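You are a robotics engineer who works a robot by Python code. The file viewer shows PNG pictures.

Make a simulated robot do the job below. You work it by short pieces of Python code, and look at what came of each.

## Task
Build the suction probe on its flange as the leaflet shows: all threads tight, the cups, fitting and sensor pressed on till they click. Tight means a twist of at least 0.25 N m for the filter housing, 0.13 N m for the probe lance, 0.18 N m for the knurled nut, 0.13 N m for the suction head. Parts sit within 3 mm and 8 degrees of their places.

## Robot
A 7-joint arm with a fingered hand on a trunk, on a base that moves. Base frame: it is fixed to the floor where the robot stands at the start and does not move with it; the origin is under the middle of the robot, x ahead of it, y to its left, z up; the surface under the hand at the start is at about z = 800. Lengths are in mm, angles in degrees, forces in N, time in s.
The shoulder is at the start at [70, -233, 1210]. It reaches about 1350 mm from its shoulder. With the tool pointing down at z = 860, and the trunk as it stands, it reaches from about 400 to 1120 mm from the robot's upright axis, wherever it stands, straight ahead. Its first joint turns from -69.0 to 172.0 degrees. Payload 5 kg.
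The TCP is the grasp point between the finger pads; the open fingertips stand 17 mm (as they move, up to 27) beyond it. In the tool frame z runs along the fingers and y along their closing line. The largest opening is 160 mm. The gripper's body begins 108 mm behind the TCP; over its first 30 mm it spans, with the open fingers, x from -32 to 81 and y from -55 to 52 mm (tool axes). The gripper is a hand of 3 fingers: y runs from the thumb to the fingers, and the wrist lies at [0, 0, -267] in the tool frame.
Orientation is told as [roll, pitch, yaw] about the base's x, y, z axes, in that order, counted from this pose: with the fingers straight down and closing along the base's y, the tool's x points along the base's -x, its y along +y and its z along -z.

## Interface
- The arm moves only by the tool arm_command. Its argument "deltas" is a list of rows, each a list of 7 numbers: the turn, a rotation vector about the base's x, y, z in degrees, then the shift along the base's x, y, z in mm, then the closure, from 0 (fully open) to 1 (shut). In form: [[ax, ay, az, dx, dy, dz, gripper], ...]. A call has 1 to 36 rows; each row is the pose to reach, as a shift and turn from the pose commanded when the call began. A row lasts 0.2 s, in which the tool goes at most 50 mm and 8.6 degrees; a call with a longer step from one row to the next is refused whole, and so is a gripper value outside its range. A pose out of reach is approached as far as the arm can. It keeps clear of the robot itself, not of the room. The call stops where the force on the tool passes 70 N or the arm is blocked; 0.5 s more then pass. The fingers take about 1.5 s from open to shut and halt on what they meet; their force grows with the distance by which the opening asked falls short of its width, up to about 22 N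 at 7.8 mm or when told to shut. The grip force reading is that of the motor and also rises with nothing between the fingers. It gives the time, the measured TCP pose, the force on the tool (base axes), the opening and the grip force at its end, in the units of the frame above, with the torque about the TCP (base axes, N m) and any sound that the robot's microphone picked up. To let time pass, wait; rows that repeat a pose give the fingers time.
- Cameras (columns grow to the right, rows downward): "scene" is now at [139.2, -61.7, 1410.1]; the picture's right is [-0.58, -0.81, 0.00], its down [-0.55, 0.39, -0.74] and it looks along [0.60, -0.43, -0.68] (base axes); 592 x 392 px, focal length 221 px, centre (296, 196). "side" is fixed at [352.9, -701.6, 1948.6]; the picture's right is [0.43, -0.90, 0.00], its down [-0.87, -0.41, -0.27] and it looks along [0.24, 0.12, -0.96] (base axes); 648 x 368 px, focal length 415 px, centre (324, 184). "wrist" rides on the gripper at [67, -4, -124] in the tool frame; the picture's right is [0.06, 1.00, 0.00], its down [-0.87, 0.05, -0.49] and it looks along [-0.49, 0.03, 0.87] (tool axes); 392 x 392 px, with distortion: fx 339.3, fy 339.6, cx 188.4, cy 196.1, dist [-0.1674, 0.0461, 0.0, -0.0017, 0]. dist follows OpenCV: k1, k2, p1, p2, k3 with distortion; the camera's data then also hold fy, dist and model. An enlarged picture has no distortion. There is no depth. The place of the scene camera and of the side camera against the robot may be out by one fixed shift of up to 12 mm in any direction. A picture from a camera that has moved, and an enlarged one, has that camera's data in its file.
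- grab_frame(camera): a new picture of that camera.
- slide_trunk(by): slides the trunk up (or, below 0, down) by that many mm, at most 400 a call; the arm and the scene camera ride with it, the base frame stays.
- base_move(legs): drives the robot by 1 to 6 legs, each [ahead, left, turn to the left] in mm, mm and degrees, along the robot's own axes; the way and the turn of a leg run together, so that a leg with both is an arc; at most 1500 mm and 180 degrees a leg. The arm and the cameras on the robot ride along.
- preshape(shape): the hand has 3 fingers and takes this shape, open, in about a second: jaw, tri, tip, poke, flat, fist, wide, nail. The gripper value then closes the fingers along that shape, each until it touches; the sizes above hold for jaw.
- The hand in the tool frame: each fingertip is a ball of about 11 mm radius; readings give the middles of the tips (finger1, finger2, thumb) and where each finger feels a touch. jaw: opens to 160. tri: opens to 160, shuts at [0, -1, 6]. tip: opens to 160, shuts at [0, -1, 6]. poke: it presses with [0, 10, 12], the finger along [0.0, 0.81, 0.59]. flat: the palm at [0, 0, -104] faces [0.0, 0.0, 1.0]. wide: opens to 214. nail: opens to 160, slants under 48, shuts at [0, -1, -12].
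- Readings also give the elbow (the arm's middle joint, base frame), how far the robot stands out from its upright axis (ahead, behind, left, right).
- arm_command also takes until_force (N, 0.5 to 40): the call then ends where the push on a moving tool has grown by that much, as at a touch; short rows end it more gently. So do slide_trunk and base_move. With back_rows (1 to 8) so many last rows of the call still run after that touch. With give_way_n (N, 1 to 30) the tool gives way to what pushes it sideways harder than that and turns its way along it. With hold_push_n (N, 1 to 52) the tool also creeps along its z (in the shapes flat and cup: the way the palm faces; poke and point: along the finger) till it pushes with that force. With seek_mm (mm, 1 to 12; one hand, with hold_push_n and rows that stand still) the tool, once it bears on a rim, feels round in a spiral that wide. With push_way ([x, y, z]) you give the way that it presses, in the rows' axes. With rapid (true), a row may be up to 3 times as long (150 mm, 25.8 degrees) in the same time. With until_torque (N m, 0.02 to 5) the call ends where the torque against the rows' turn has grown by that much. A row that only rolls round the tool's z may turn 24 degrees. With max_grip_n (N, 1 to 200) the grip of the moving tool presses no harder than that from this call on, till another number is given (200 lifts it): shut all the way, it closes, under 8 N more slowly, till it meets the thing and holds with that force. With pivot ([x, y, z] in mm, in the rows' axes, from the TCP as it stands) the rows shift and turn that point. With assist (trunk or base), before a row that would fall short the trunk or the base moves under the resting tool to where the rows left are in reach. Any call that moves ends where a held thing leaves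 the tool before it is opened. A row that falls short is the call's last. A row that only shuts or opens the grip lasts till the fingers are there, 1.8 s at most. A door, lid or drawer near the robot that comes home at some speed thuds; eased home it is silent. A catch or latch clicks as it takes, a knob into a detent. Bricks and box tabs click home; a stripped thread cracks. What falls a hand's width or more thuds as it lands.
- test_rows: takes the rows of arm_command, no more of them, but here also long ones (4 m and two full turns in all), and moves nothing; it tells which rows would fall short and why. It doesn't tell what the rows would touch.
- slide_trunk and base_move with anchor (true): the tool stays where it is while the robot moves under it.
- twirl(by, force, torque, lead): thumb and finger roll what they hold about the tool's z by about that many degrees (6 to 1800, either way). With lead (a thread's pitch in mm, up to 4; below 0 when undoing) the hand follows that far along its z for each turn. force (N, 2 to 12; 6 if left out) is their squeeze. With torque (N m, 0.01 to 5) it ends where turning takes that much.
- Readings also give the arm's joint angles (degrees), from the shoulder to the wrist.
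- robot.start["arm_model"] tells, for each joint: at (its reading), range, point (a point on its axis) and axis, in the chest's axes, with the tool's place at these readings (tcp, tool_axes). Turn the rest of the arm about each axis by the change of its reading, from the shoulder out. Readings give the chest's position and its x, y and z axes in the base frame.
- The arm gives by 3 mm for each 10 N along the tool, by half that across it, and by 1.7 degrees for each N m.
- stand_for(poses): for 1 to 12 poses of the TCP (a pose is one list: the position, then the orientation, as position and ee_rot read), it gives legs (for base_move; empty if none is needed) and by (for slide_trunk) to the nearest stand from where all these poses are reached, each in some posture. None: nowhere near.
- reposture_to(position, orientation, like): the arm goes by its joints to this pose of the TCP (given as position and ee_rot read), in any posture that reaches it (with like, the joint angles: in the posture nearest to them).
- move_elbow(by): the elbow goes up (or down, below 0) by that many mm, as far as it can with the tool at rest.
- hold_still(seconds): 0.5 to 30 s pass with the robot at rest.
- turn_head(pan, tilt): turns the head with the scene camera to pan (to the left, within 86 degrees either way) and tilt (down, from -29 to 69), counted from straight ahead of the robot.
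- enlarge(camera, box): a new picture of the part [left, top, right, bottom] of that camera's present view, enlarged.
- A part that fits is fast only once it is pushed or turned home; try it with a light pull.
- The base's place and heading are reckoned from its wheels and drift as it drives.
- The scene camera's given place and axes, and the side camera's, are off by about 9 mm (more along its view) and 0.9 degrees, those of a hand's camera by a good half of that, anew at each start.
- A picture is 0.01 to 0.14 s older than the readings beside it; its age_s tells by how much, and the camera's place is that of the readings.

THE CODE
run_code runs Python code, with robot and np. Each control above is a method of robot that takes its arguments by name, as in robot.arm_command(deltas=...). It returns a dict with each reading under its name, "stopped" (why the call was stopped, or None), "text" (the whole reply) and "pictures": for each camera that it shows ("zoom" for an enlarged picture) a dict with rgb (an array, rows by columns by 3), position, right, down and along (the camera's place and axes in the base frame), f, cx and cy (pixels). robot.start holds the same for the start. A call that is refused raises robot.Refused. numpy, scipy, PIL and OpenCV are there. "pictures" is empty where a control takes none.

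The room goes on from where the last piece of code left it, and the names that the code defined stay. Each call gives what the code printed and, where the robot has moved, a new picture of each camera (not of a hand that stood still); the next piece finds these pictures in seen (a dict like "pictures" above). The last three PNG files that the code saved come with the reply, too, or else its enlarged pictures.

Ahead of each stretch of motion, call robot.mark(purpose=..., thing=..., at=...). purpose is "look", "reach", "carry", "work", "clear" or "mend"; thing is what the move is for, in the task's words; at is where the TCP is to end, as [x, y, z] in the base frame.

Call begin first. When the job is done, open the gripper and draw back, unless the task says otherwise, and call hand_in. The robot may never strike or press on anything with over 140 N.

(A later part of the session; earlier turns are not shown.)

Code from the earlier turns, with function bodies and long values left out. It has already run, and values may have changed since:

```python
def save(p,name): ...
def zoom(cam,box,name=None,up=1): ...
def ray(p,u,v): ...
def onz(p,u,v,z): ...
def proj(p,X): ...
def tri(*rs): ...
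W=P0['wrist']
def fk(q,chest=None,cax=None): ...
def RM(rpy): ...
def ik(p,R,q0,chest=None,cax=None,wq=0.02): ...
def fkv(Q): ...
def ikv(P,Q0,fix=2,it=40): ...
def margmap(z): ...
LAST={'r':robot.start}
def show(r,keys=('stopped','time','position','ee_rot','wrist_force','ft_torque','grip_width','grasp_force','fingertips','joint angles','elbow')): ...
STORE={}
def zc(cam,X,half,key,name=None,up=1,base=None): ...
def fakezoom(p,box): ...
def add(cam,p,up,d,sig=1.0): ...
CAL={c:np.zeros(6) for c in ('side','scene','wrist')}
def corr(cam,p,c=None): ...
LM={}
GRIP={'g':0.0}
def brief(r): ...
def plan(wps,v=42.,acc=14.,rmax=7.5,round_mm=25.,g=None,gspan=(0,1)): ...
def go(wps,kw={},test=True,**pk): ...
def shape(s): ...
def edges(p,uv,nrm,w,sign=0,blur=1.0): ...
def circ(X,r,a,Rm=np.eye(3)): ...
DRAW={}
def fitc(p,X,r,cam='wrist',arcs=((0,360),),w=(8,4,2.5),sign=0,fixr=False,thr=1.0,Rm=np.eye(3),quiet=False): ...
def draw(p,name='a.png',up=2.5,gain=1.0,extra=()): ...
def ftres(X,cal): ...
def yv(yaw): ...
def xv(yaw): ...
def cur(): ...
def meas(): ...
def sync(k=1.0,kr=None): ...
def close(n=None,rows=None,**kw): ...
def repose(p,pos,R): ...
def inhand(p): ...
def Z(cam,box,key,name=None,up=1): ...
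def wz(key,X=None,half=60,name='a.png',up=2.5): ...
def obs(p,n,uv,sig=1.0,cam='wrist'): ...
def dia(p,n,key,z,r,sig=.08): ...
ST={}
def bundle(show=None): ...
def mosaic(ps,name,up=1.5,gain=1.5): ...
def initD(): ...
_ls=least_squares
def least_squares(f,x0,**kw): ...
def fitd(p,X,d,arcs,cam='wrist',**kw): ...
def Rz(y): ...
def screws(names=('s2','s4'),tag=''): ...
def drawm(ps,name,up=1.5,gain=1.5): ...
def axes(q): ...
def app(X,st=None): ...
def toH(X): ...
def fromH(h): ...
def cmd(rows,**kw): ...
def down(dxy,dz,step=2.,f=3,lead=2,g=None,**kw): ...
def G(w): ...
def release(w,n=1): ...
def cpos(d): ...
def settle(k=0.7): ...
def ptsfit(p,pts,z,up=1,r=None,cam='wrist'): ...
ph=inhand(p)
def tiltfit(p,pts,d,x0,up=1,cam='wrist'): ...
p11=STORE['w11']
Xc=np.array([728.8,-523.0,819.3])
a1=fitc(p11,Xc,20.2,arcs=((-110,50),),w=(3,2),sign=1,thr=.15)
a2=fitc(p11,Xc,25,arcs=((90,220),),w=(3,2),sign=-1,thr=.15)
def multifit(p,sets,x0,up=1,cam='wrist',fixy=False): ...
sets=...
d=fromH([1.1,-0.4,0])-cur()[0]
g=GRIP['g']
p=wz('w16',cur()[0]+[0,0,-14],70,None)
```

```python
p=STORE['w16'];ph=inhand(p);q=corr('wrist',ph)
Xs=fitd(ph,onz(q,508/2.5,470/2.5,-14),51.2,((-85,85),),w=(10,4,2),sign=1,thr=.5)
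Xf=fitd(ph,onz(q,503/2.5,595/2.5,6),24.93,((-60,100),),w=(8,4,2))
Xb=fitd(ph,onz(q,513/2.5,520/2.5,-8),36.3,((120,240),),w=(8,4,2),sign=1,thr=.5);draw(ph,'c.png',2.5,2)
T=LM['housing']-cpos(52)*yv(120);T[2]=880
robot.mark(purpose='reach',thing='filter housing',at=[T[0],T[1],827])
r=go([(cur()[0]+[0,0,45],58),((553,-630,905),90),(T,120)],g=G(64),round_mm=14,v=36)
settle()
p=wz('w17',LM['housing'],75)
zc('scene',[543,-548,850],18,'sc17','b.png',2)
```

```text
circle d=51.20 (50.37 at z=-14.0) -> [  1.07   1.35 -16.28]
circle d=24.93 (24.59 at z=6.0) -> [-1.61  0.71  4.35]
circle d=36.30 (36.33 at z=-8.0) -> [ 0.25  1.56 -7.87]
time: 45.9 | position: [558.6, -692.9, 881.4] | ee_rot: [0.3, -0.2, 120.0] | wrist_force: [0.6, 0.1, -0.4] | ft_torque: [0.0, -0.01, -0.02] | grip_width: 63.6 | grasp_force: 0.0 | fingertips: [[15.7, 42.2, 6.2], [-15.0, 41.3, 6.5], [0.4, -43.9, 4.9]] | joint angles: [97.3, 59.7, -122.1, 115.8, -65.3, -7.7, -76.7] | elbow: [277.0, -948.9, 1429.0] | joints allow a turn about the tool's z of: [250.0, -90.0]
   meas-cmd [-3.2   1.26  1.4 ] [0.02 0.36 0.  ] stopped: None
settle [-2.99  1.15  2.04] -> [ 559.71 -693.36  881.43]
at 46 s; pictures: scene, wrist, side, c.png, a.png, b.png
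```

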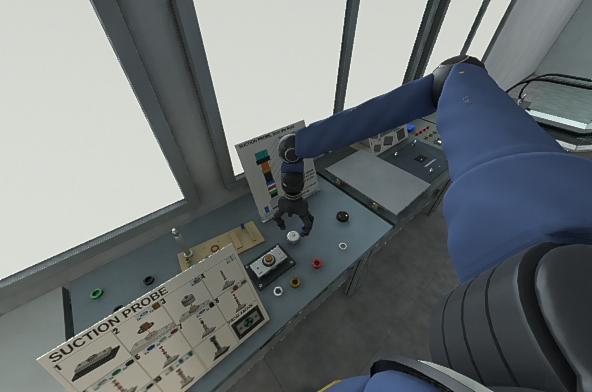

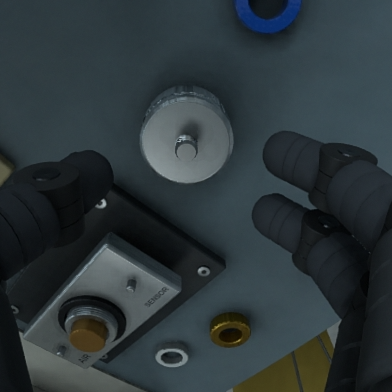

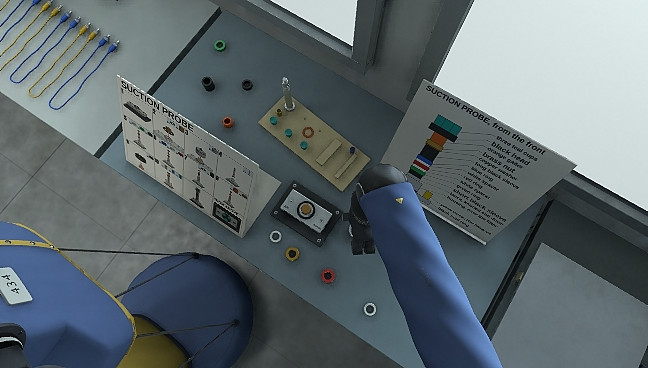

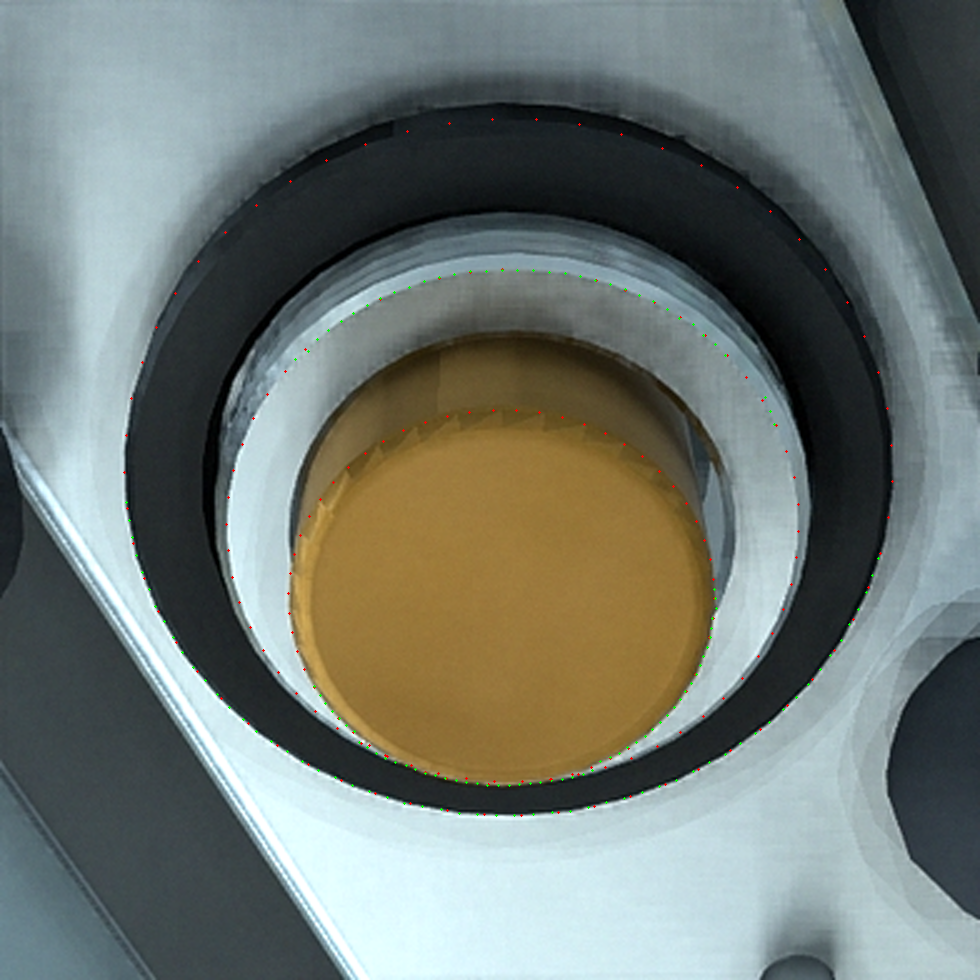

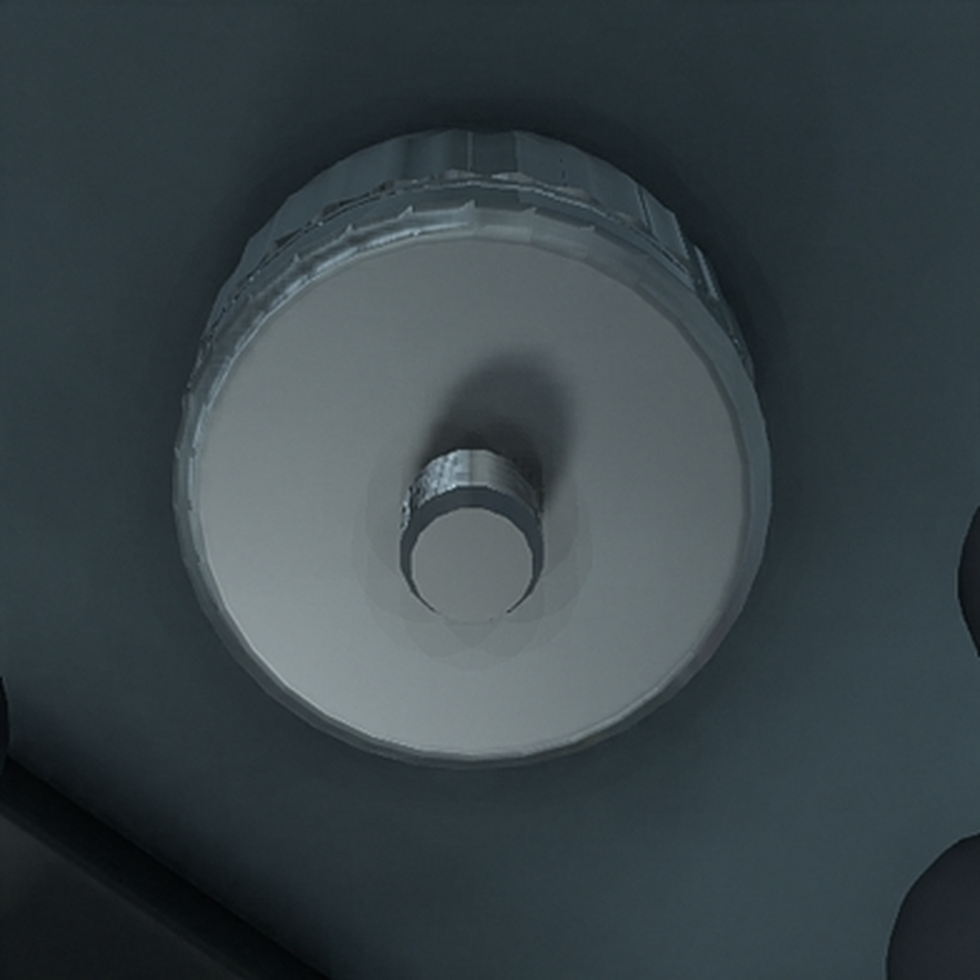

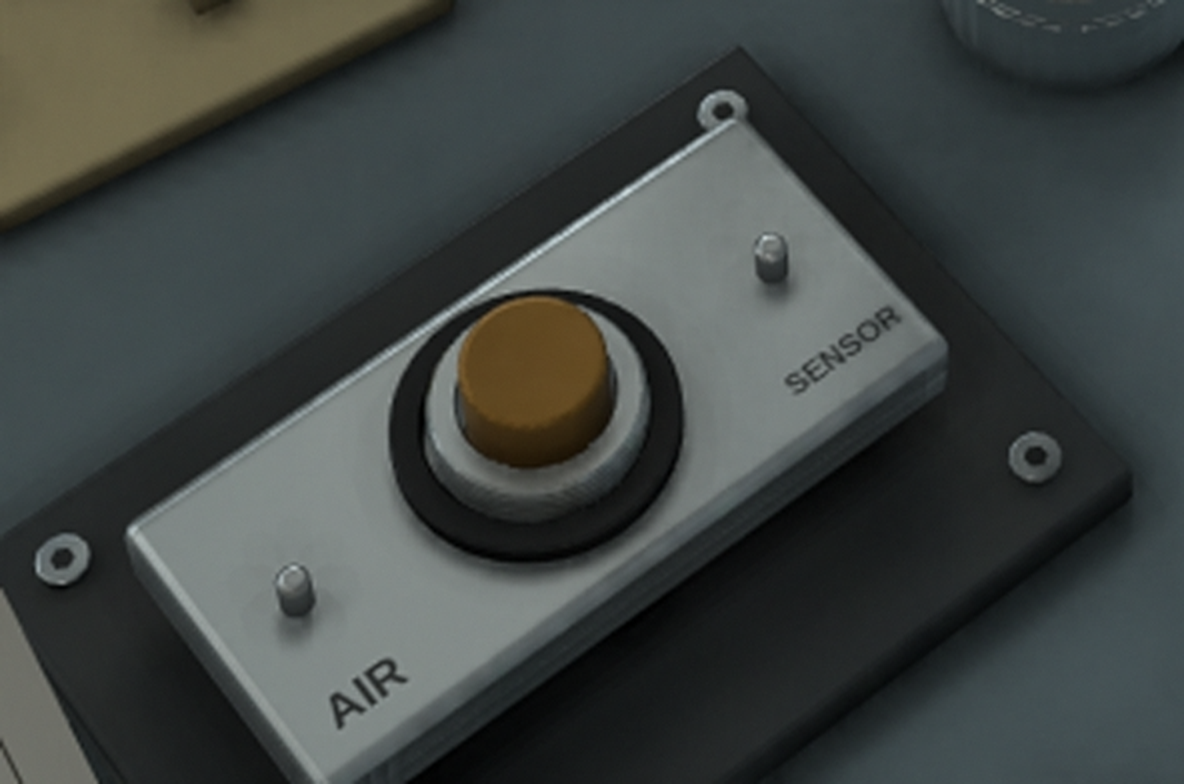

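```python
p=STORE['w17'];q=corr('wrist',p)
X,r_,uv=fitc(p,onz(q,470/2.5,497/2.5,831),23.7,arcs=((20,120),(120,230)),w=(4,2),sign=-1,thr=.5);obs(p,'housing',uv,1.);dia(p,'housing','housTop',831,r_)
Xo,ro,uv=fitc(p,X-[0,0,1.5],26,arcs=((30,210),),w=(3,2),sign=-1,thr=.5)
X,r_,uv=fitc(p,onz(q,472/2.5,565/2.5,841),4.9,arcs=((200,400),),w=(4,2),sign=-1);obs(p,'stud',uv,1.);dia(p,'stud','studTop',841,r_)
draw(p,'a.png',2.5,1.6)
ps=screws(('s4',),'17')
pn=wz('w17n',LM['nut'],33,None);X,r_,uv=fitc(pn,LM['nut'],10.5,w=(14,6,3),sign=1,arcs=((180,420),));obs(pn,'nut',uv,2)
pw=wz('w17w',LM['white1'],33,None);X,r_,uv=fitc(pw,LM['white1'],15.9,w=(10,4,2),sign=-1);obs(pw,'white1',uv,1.5)
pbl=wz('w17b',LM['blue'],40,None)
drawm(ps+[pn,pw,pbl],'b.png',1.2)
bundle(show=('housing','stud','boss','nut','white1','blue','red'))
print(app(LM['housing']),app(LM['stud']))
```

```text
circle [ 561.36 -693.68  831.  ] d=47.55 n 71 med res 0.45
circle [ 560.75 -693.59  829.5 ] d=51.63 n 60 med res 0.21
circle [ 560.14 -692.78  841.  ] d=10.02 n 67 med res 0.05
circle [ 489.29 -609.68  811.45] d=4.01 n 120 med res 0.37
circle [ 424.76 -559.98  810.48] d=21.07 n 80 med res 0.28
circle [ 447.37 -497.27  806.34] d=31.91 n 120 med res 0.22
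blue     [ 565.93 -780.89  810.97] +- [0.8 0.9 1.4]
boss     [ 544.12 -544.6   848.3 ] +- [0.7 0.4 1.9]
housing  [ 560.68 -694.41  831.01] +- [0.5 0.6 1.3]
nut      [ 424.76 -561.32  811.16] +- [0.7 0.7 1.2]
red      [ 415.09 -674.3   810.98] +- [0.8 0.8 1.3]
stud     [ 559.97 -694.01  842.68] +- [0.5 0.6 1.2]
white1   [ 446.72 -497.88  806.28] +- [0.6 0.6 1.2]
side [ 0.78 -0.93 -0.96  0.16 -0.66 -0.84] +- [4.61 4.02 2.78 0.2  0.23 0.1 ]
scene [-1.87 -0.08 31.32 -0.72  0.67  0.56] +- [2.8  3.93 2.44 0.25 0.17 0.12]
wrist [ 0.37  0.8   0.19  0.09 -0.01 -0.16] +- [0.49 0.45 0.96 0.12 0.13 0.11]
station 21.5 [ 0.54 -0.16 -0.86  0.06  0.1  -0.01]
station 22.8 [-0.56  0.21 -0.6   0.   -0.06 -0.05]
station 29.5 [-0.07  0.42  0.05 -0.04 -0.02  0.01]
station 37.2 [-0.31  0.08  0.6  -0.04 -0.06  0.04]
station 40.0 [ 0.26 -0.55 -0.72  0.07  0.03 -0.  ]
station 45.9 [ 0.52 -0.21 -0.12  0.    0.05  0.03]
{'bossTop': np.float64(36.22), 'filt': np.float64(24.91), 'green': np.float64(34.66), 'sealO': np.float64(51.04), 'cupO': np.float64(21.46), 'housTop': np.float64(47.51), 'studTop': np.float64(9.91)} rms 0.4151787049981545 max 2.70661139592022
[ 561.12 -693.81  831.02] [ 560.4  -693.42  842.69]
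at 46 s; pictures: a.png, b.png
```

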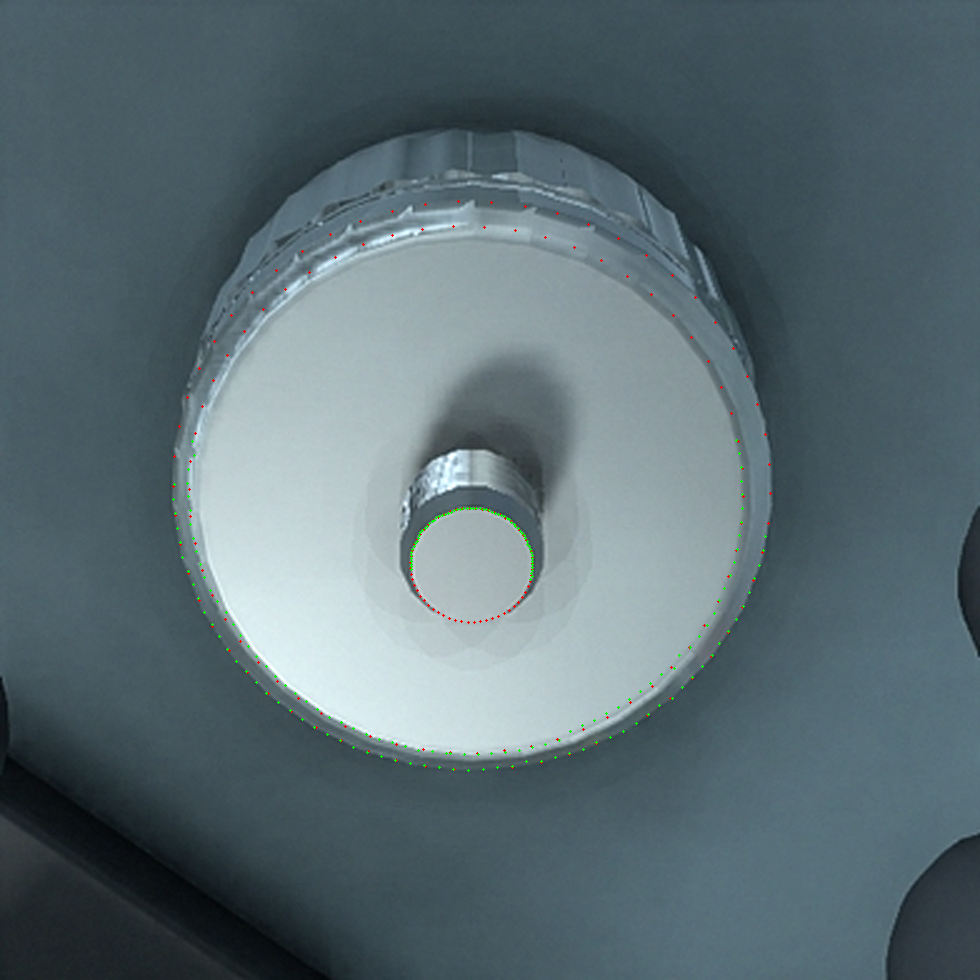

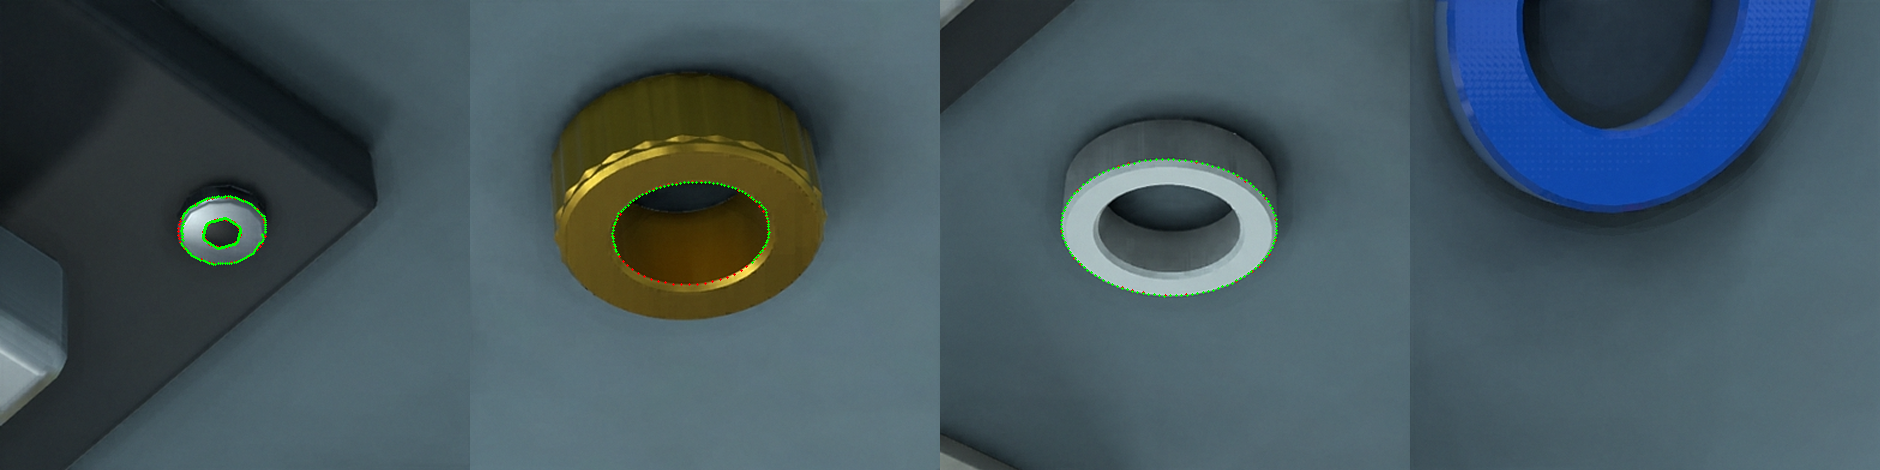

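```python
def close(n=None,rows=None,wait=2,**kw):
    pre=[] if rows is None else [list(r_) for r_ in rows]
    last=pre[-1][:6] if pre else [0]*6
    if n: kw['max_grip_n']=n
    return cmd(pre+[list(last)+[1.0]]*wait,**kw)
T=np.array([560.6,-693.5,825])-1.5*yv(120)
robot.mark(purpose='reach',thing='filter housing',at=T.tolist())
r=close(14,plan([(T,120)],v=18,acc=7,g=G(60)),wait=3)
p=wz('w18',cur()[0]+[0,0,0],90)
```

```text
time: 48.8 | position: [562.3, -691.2, 823.9] | ee_rot: [0.3, -0.2, 120.0] | wrist_force: [0.8, 0.3, 0.1] | mean force: [0.03, 0.11, -0.24] | ft_torque: [-0.02, 0.02, 0.01] | grip_width: 42.5 | grasp_force: 14.0 | fingertips: [[15.6, 32.6, 5.6], [-15.1, 32.4, 5.6], [-0.4, -33.2, 5.2]] | touch: [[12.6, 23.0, 5.9], [-10.0, 25.0, 6.2], [-0.9, -24.4, 5.3]] | joint angles: [91.8, 57.9, -122.4, 112.2, -61.1, -10.4, -78.7] | elbow: [295.0, -942.6, 1399.1] | joints allow a turn about the tool's z of: [250.0, -90.0]
   meas-cmd [ 0.4   1.55 -1.1 ] [0.02 0.36 0.  ] stopped: None
at 49 s; pictures: scene, wrist, side, a.png
```

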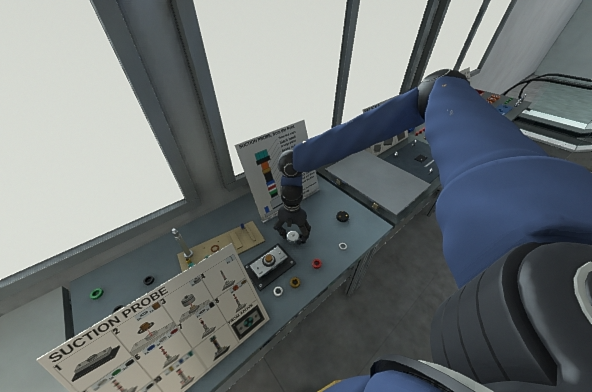

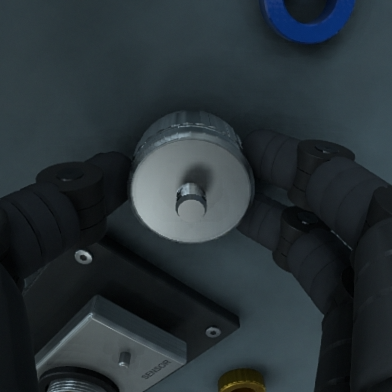

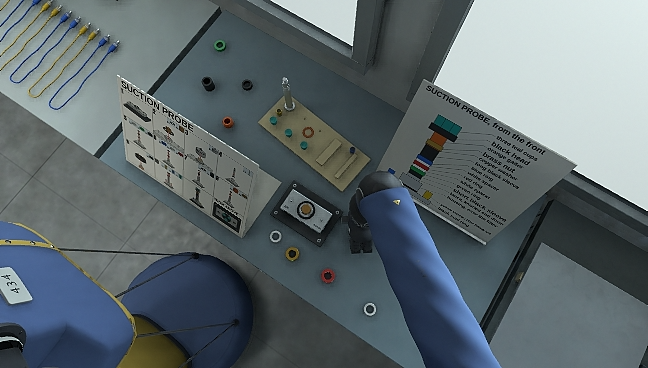

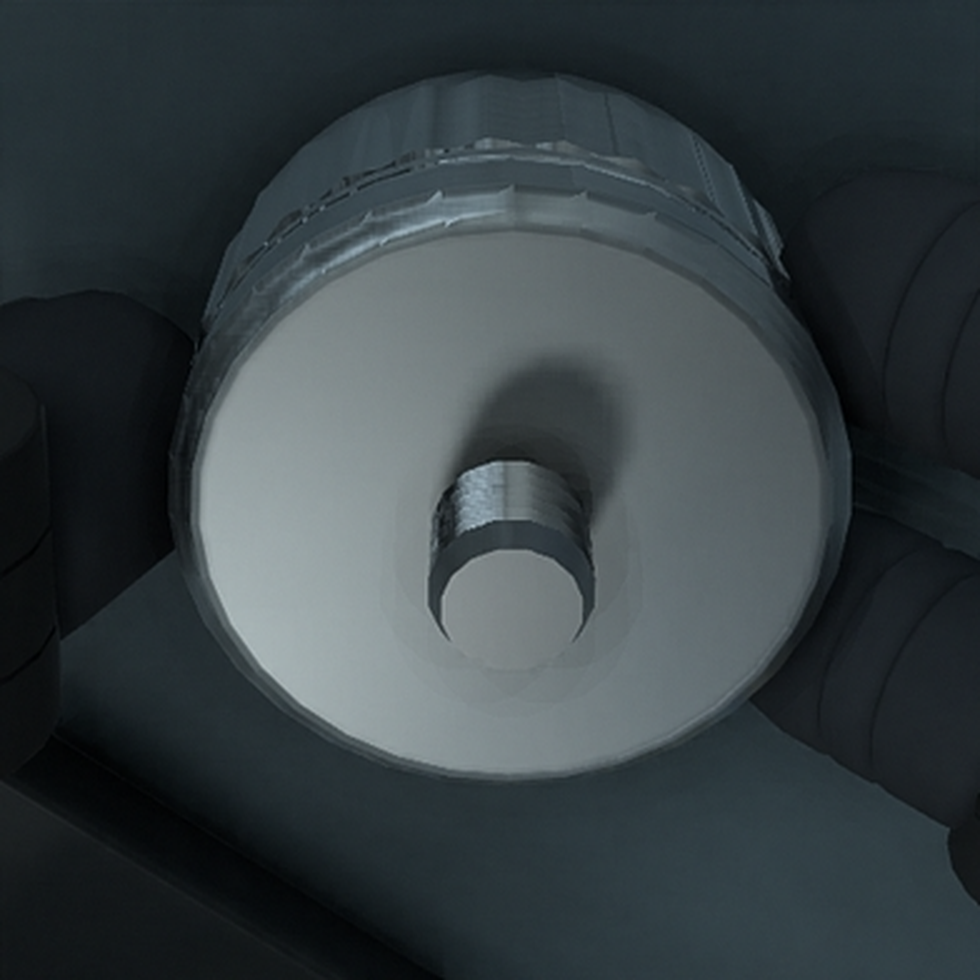

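```python
ph=inhand(STORE['w18']);q=corr('wrist',ph)
Hs=fitd(ph,onz(q,512/2.5,610/2.5,18),9.91,((80,280),),w=(4,2),sign=-1)
Ht=fitd(ph,onz(q,510/2.5,490/2.5,5.5),51.6,((-85,85),),w=(6,3,2),sign=-1,thr=.5)
Hb=fitc(ph,[Ht[0],Ht[1],-24],26.2,arcs=((140,220),),w=(10,4,2),fixr=True,sign=-1,thr=.3)
draw(ph,'c.png',2.5,1.6)
T=LM['boss']-Rz(200)@np.array([Ht[0],Ht[1],0]);T[2]=893
robot.mark(purpose='carry',thing='filter housing',at=[T[0],T[1],870])
r=go([(cur()[0]+[0,0,70],130),((552,-615,915),165),(T+[0,0,16],197),(T,200)],round_mm=14,v=36)
settle()
p=wz('w19',cur()[0]+[0,0,-10],100)
zc('scene',[543,-548,865],22,'sc19','b.png',2)
```

```text
circle d=9.91 (9.87 at z=18.0) -> [-0.12  1.69 17.6 ]
circle d=51.60 (47.60 at z=5.5) -> [ 5.    2.4  -4.49]
circle [  6.44   2.57 -24.  ] d=52.40 n 27 med res 0.39
time: 51.8 | position: [547.8, -541.5, 891.3] | ee_rot: [-0.2, -0.1, -160.4] | wrist_force: [-0.1, 0.2, -1.0] | ft_torque: [0.02, -0.02, -0.02] | grip_width: 42.5 | grasp_force: 14.5 | fingertips: [[15.6, 32.6, 5.6], [-15.1, 32.4, 5.6], [-0.4, -33.2, 5.2]] | touch: [[12.1, 23.9, 5.7], [-10.0, 24.9, 6.6], [-1.1, -23.2, 5.7]] | joint angles: [97.7, 46.4, -123.4, 124.1, -63.7, -10.7, -136.1] | elbow: [390.4, -883.7, 1446.8] | joints allow a turn about the tool's z of: [310.0, -40.0]
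   meas-cmd [-0.2  -0.86 -1.7 ] [ 0.15  0.16 -0.4 ] stopped: None
settle [-0.37 -0.94 -0.62] -> [ 547.74 -541.29  892.57]
at 52 s; pictures: scene, wrist, side, c.png, a.png, b.png
```

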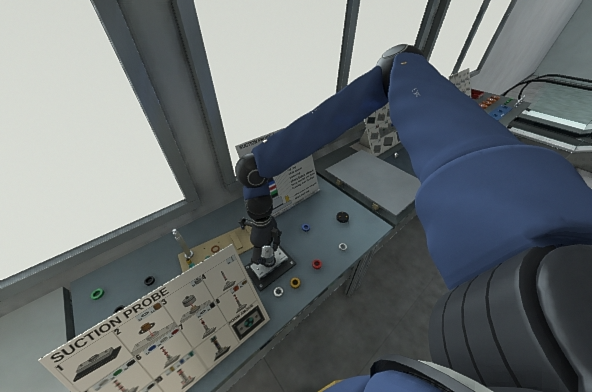

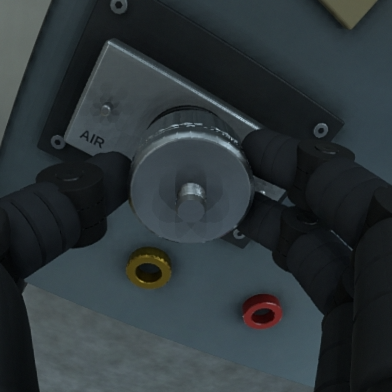

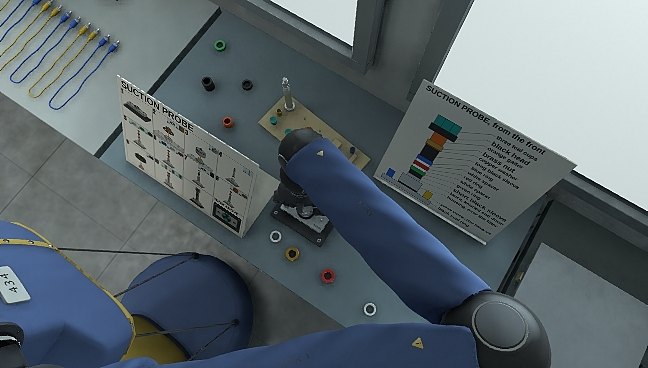

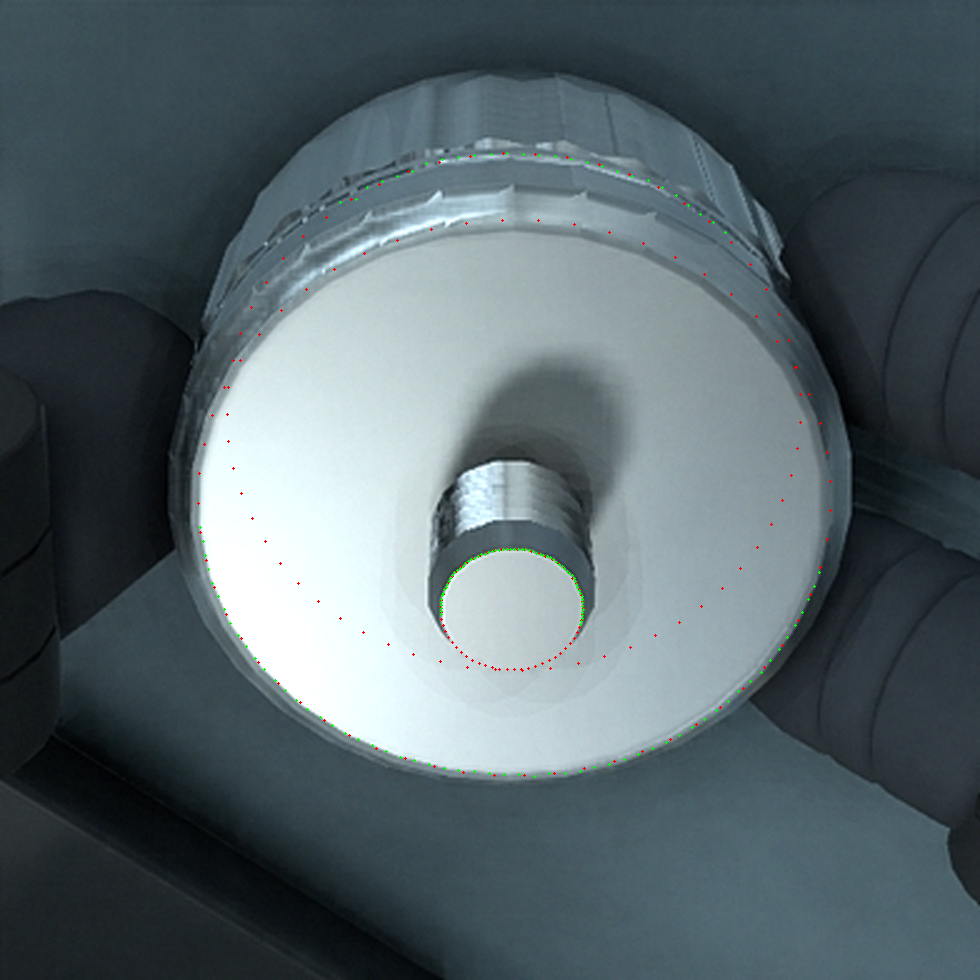

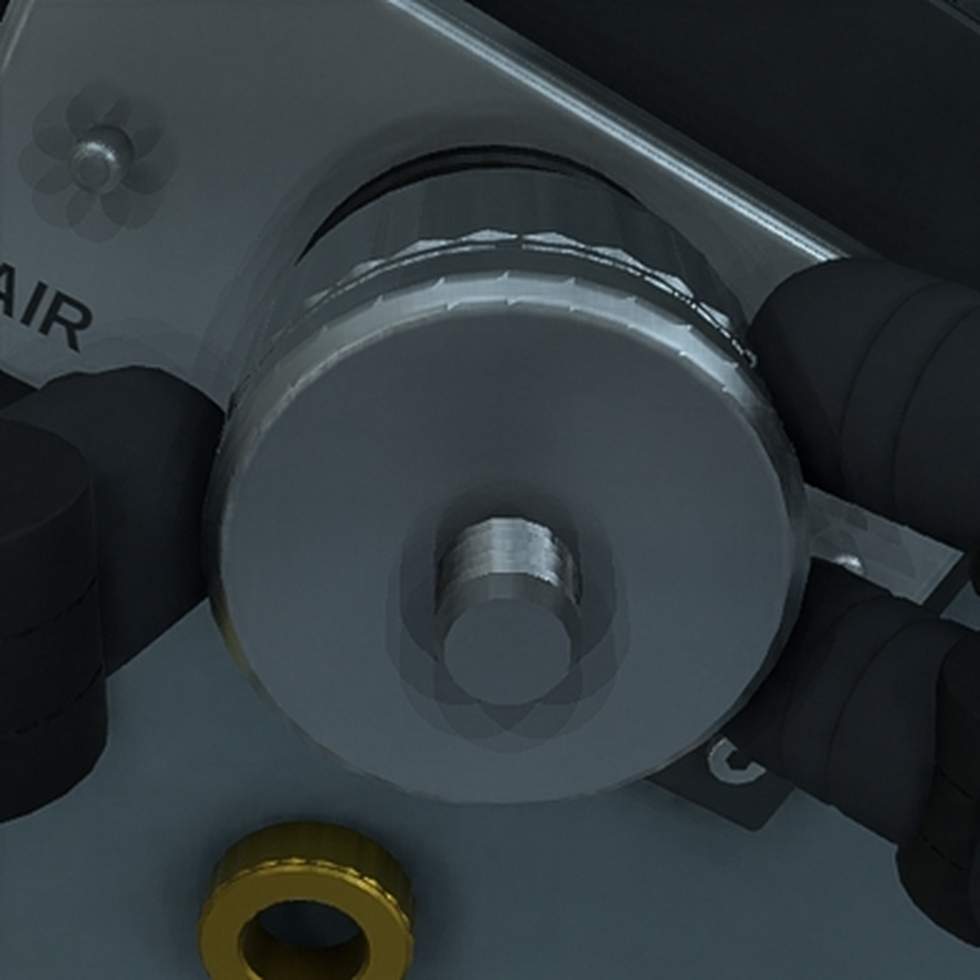

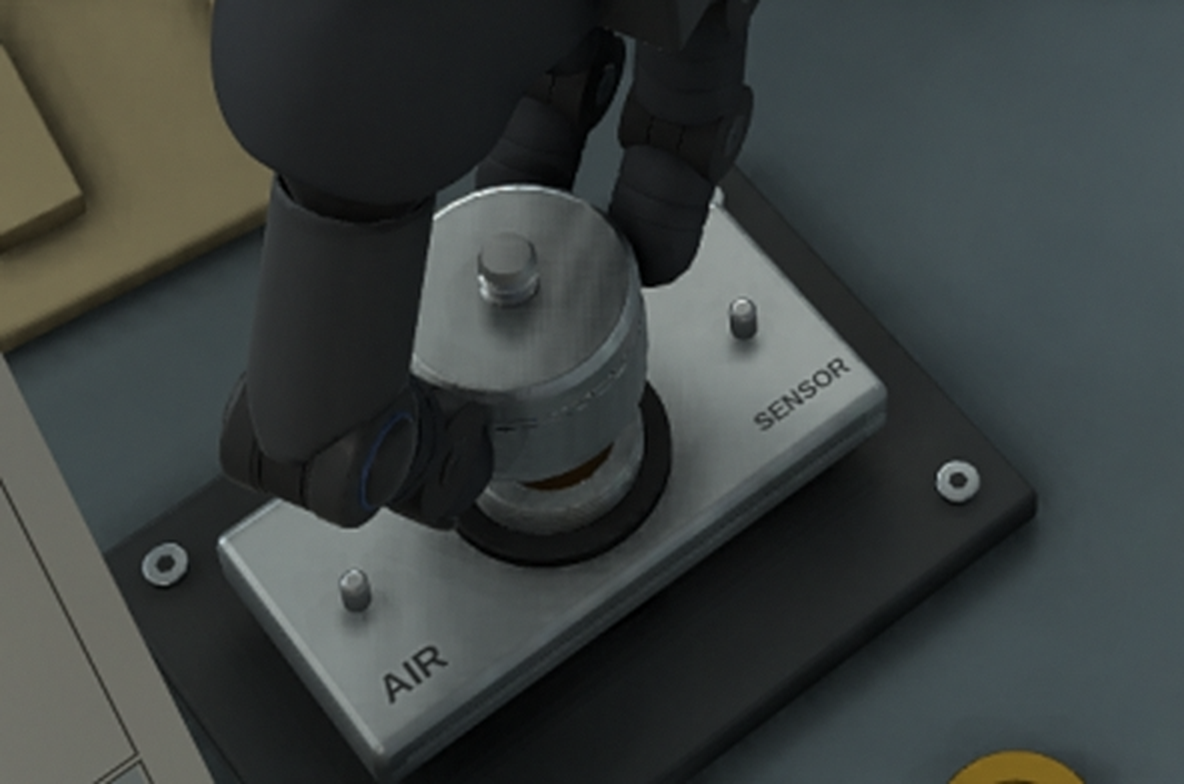

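```python
def ringobs(n,tag,r,sign,arcs=((0,360),),half=33,w=(12,5,2),sig=1.5):
    p=wz(n+tag,LM[n],half,None);X,r_,uv=fitc(p,LM[n],r,w=w,sign=sign,arcs=arcs);obs(p,n,uv,sig);return p
ps=screws(('s2','s3'),'19')
pa=wz('air19',LM['air'],33,None)
pr=ringobs('red','19',10.7,1,arcs=((-80,120),));pn=ringobs('nut','19',10.5,1,arcs=((-80,120),))
p=wz('w19h',cur()[0]+[0,0,10],66,None);ph=inhand(p)
Hs2=fitd(ph,Hs,9.91,((0,360),),w=(3,2),thr=.3)
drawm(ps+[pa],'a.png',1.4);drawm([pr,pn,ph],'b.png',1.4,2)
bundle(show=('boss','nut','red'));hb=toH(app(LM['boss']));print(hb)
```

```text
circle [ 505.39 -466.96  811.38] d=3.98 n 120 med res 0.46
circle [ 581.89 -620.41  811.44] d=3.98 n 120 med res 0.48
circle [ 415.75 -673.64  810.98] d=22.42 n 65 med res 0.16
circle [ 424.05 -560.91  811.16] d=22.56 n 67 med res 0.15
circle d=9.91 (9.91 at z=17.6) -> [-0.03  1.6  17.56]
boss     [ 543.96 -544.48  848.47] +- [0.6 0.4 1.9]
nut      [ 424.69 -561.29  811.54] +- [0.6 0.5 1. ]
red      [ 415.31 -674.61  810.63] +- [0.6 0.7 1.1]
side [ 0.99 -1.05 -0.72  0.15 -0.68 -0.83] +- [4.58 3.97 2.68 0.19 0.23 0.1 ]
scene [-2.1  -1.23 31.71 -0.8   0.67  0.53] +- [2.7  3.83 2.31 0.25 0.17 0.11]
wrist [ 0.34  0.82  0.18  0.11  0.03 -0.11] +- [0.47 0.44 0.86 0.12 0.13 0.11]
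station 22.8 [-0.58  0.16 -0.59  0.01 -0.06 -0.05]
station 29.5 [-0.15  0.31  0.04 -0.03 -0.03 -0.  ]
station 37.2 [-0.23  0.08  0.86 -0.06 -0.03  0.04]
station 40.0 [ 0.39 -0.48 -0.49  0.06  0.05  0.  ]
station 45.9 [ 0.42 -0.14 -0.23 -0.03  0.05  0.02]
station 51.8 [ 0.38  0.13 -0.41  0.02  0.04  0.08]
{'bossTop': np.float64(36.18), 'filt': np.float64(24.92), 'green': np.float64(34.7), 'sealO': np.float64(51.04), 'cupO': np.float64(21.46), 'housTop': np.float64(47.55), 'studTop': np.float64(9.92)} rms 0.4189562419979389 max 2.662781679220103
[  4.82   1.18 -44.49]
at 52 s; pictures: a.png, b.png
```

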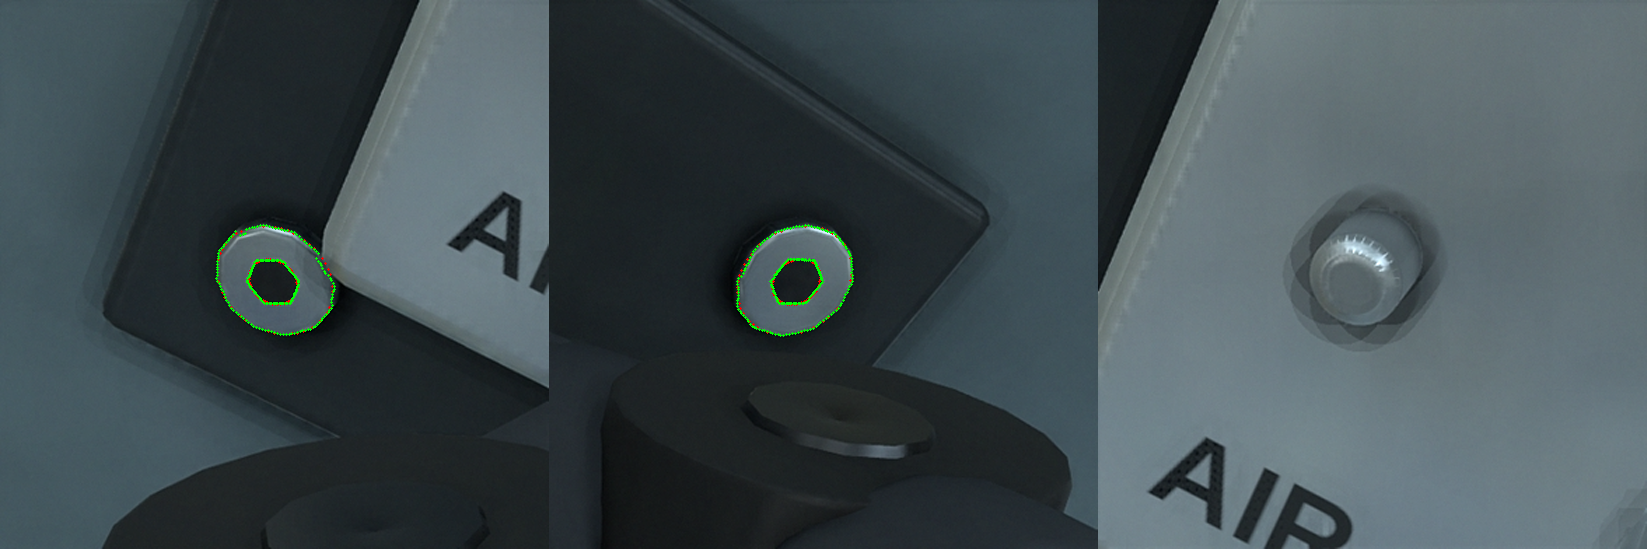

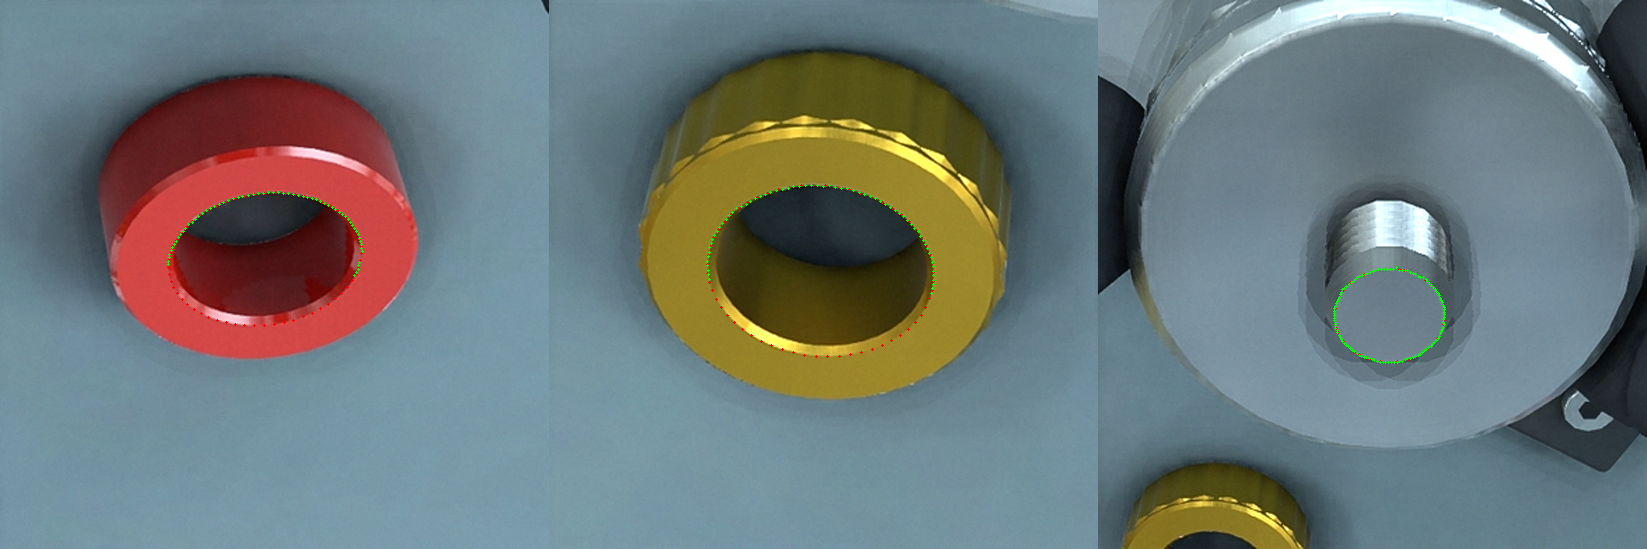

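```python
def locate(names=('s1','s2','s3','s4'),pic='c.png',extra=()):
    st=round(LAST['r']['time'],1);got=[];ps=[]
    for n in names:
        u,v=proj(corr('wrist',repose(W,*cur())),LM[n])[0]
        if not(10<u<382 and 10<v<382): continue
        p=wz('_'+n,LM[n],33,None)
        try:
            X,r0,uv=fitc(p,LM[n],5.2,w=(24,10,4),sign=-1,quiet=True);X,r_,uv=fitc(p,X,1.95,w=(7,3),sign=1,quiet=True)
        except Exception as e: continue
        ok=abs(r_-1.99)<.12 and abs(r0-5.1)<.5 and np.linalg.norm(X-LM[n])<4
        print(n,X-LM[n],round(r0,2),round(r_,2),ok);ps.append(p)
        if ok: got.append((p,n,uv))
    got+=list(extra)
    f=lambda x:np.r_[np.ravel([(proj(corr('wrist',p,CAL['wrist']+x),LM[n])[0]-uv)/1.5 for p,n,uv in got]),x/np.array([1.2,1.2,1.2,.1,.1,.1])]
    s=_ls(f,np.zeros(6));ST[st]=s.x;print('station',s.x,'res',np.abs(s.fun[:-6]).max() if got else None)
    if pic and ps: drawm(ps,pic,1.0)
    else: DRAW.clear()
    return got
HA=np.array([-0.05,1.65,0])
d=fromH(hb-HA)-cur()[0]
r=go([(cur()[0]+[d[0],d[1],-6],200),(cur()[0]+[d[0],d[1],-16],200)],v=6,acc=3,round_mm=2)
locate();hb=toH(app(LM['boss']));print(hb)
zc('scene',[543,-548,865],22,'sc20','b.png',2)
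```

```text
time: 52.9 | position: [544.9, -542.4, 878.0] | ee_rot: [0.0, 0.0, -159.9] | wrist_force: [-0.3, -1.0, -1.4] | ft_torque: [0.03, 0.02, 0.0] | grip_width: 42.5 | grasp_force: 13.5 | fingertips: [[15.6, 32.6, 5.6], [-15.1, 32.4, 5.6], [-0.4, -33.2, 5.2]] | touch: [[11.6, 24.4, 5.6], [-10.3, 24.1, 6.5], [-1.9, -23.7, 5.4]] | joint angles: [96.3, 46.3, -123.8, 123.7, -63.0, -12.2, -136.8] | elbow: [393.0, -885.7, 1439.7] | joints allow a turn about the tool's z of: [310.0, -30.0]
   meas-cmd [1.9  0.12 1.43] [0.  0.  0.1] stopped: None
s2 [-0.99 -1.02  0.  ] 4.75 1.97 True
s3 [-2.25  0.54  0.  ] 4.71 1.97 True
s4 [-0.71  0.48  0.  ] 4.95 1.98 True
station [ 0.28 -0.91 -2.96  0.    0.03 -0.05] res 1.2958077271421946
[  2.03   1.95 -30.22]
at 53 s; pictures: scene, wrist, side, c.png, b.png
```

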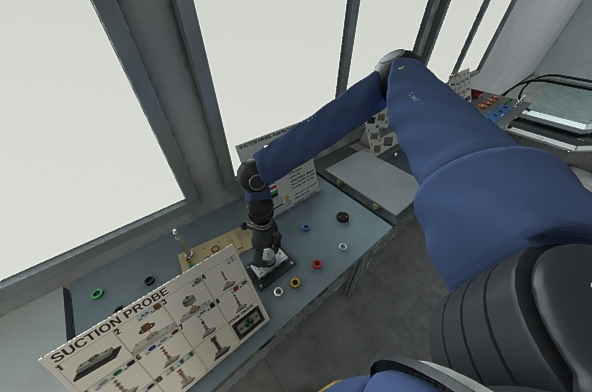

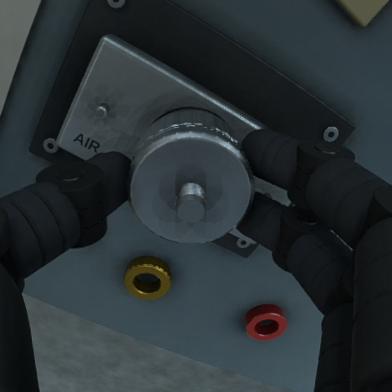

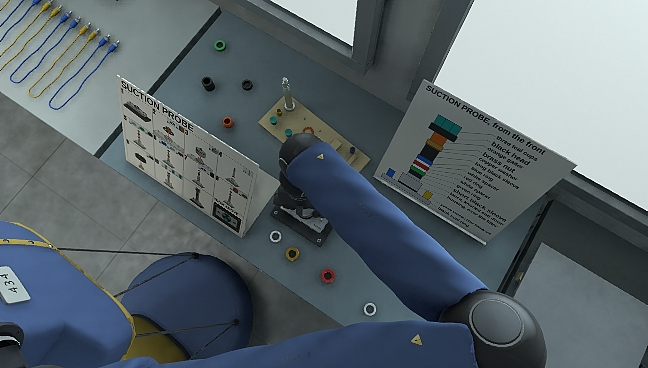

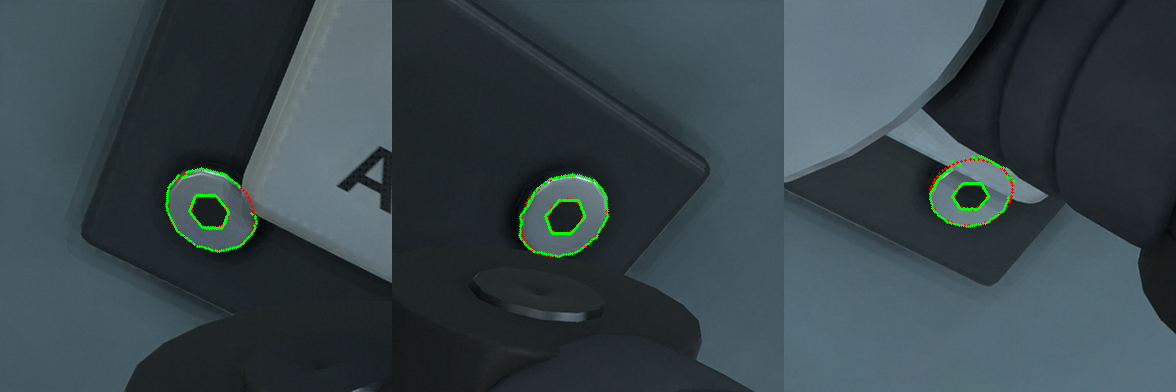

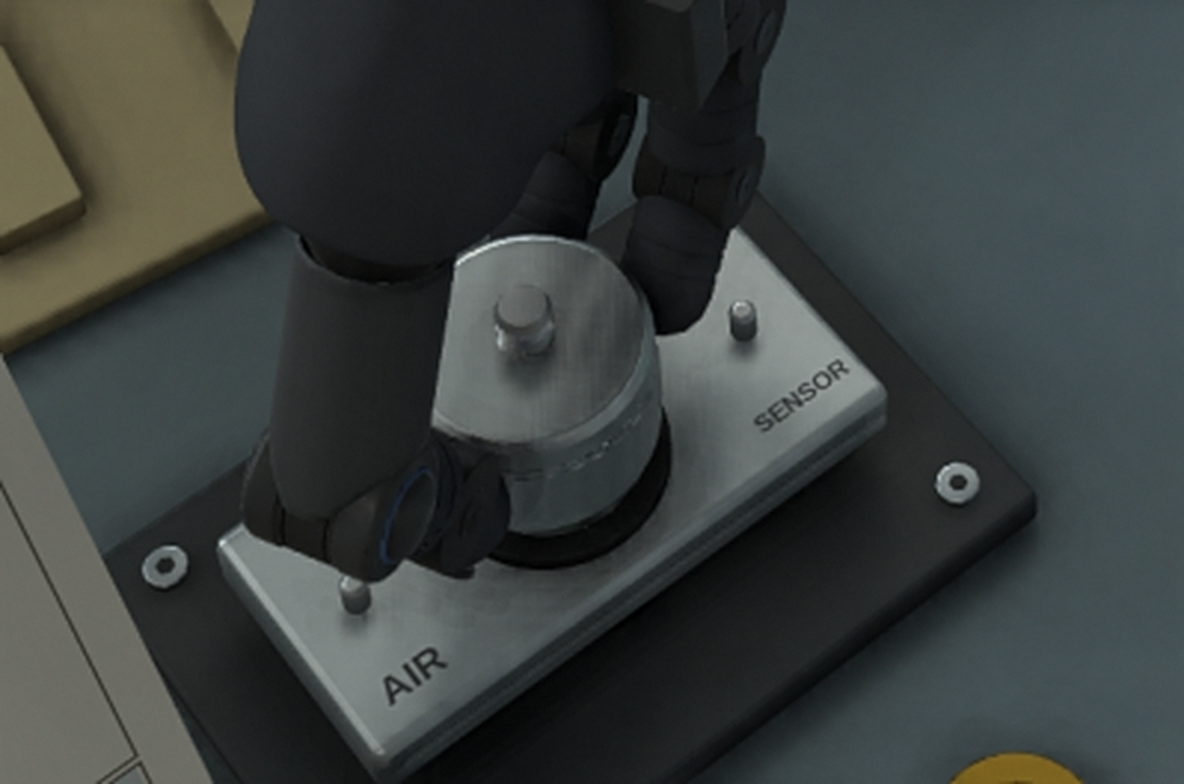

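```python
locate(pic=None);hb=toH(app(LM['boss']));print(hb)
d=fromH(hb-HA)-cur()[0]
r=down(d,12,1.2,3,lead=2)
locate();hb=toH(app(LM['boss']));print(hb)
p=wz('w21h',cur()[0]+[0,0,5],80,'a.png');ph=inhand(p)
Hs2=fitd(ph,Hs,9.91,((0,360),),w=(3,2),thr=.3);DRAW.clear()
```

```text
s2 [-0.99 -1.02  0.  ] 4.75 1.97 True
s3 [-2.24  0.54  0.  ] 4.71 1.97 True
s4 [-0.71  0.48  0.  ] 4.96 1.98 True
station [ 0.28 -0.91 -2.96  0.    0.03 -0.05] res 1.2792666304075055
[  2.03   1.95 -30.22]
time: 54.3 | position: [541.5, -542.3, 872.9] | ee_rot: [0.1, 0.1, -159.9] | wrist_force: [1.9, -0.9, -1.6] | ft_torque: [-0.06, -0.03, -0.01] | grip_width: 42.5 | grasp_force: 14.1 | fingertips: [[15.6, 32.6, 5.6], [-15.1, 32.4, 5.6], [-0.4, -33.2, 5.2]] | touch: [[12.4, 23.7, 6.0], [-10.6, 24.9, 5.8], [-1.0, -24.1, 4.5]] | joint angles: [95.9, 46.4, -123.9, 123.8, -62.8, -12.8, -136.9] | elbow: [386.8, -883.5, 1435.0] | joints allow a turn about the tool's z of: [310.0, -30.0] | stopped in row 5: the force on the tool changed by as much as was asked; the commanded pose now lies on the row's line, as far along as the tool got
   meas-cmd [0.35 1.22 8.33] [-0.06 -0.13  0.1 ] stopped: stopped in row 5: the force on the tool changed by as much as was asked; the commanded pose now lies on the row's line, as far along as the tool got
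s2 [-1.13 -0.72  0.  ] 4.78 1.98 True
s3 [-1.72  0.    0.  ] 4.76 1.99 True
s4 [-0.79 -0.16  0.  ] 4.68 1.98 True
station [ 0.08 -1.   -1.69  0.01  0.02  0.  ] res 1.197960482913724
[ -0.6    1.84 -25.4 ]
circle d=9.91 (9.93 at z=17.6) -> [-0.38  1.69 17.77]
at 54 s; pictures: scene, wrist, side, c.png, a.png
```

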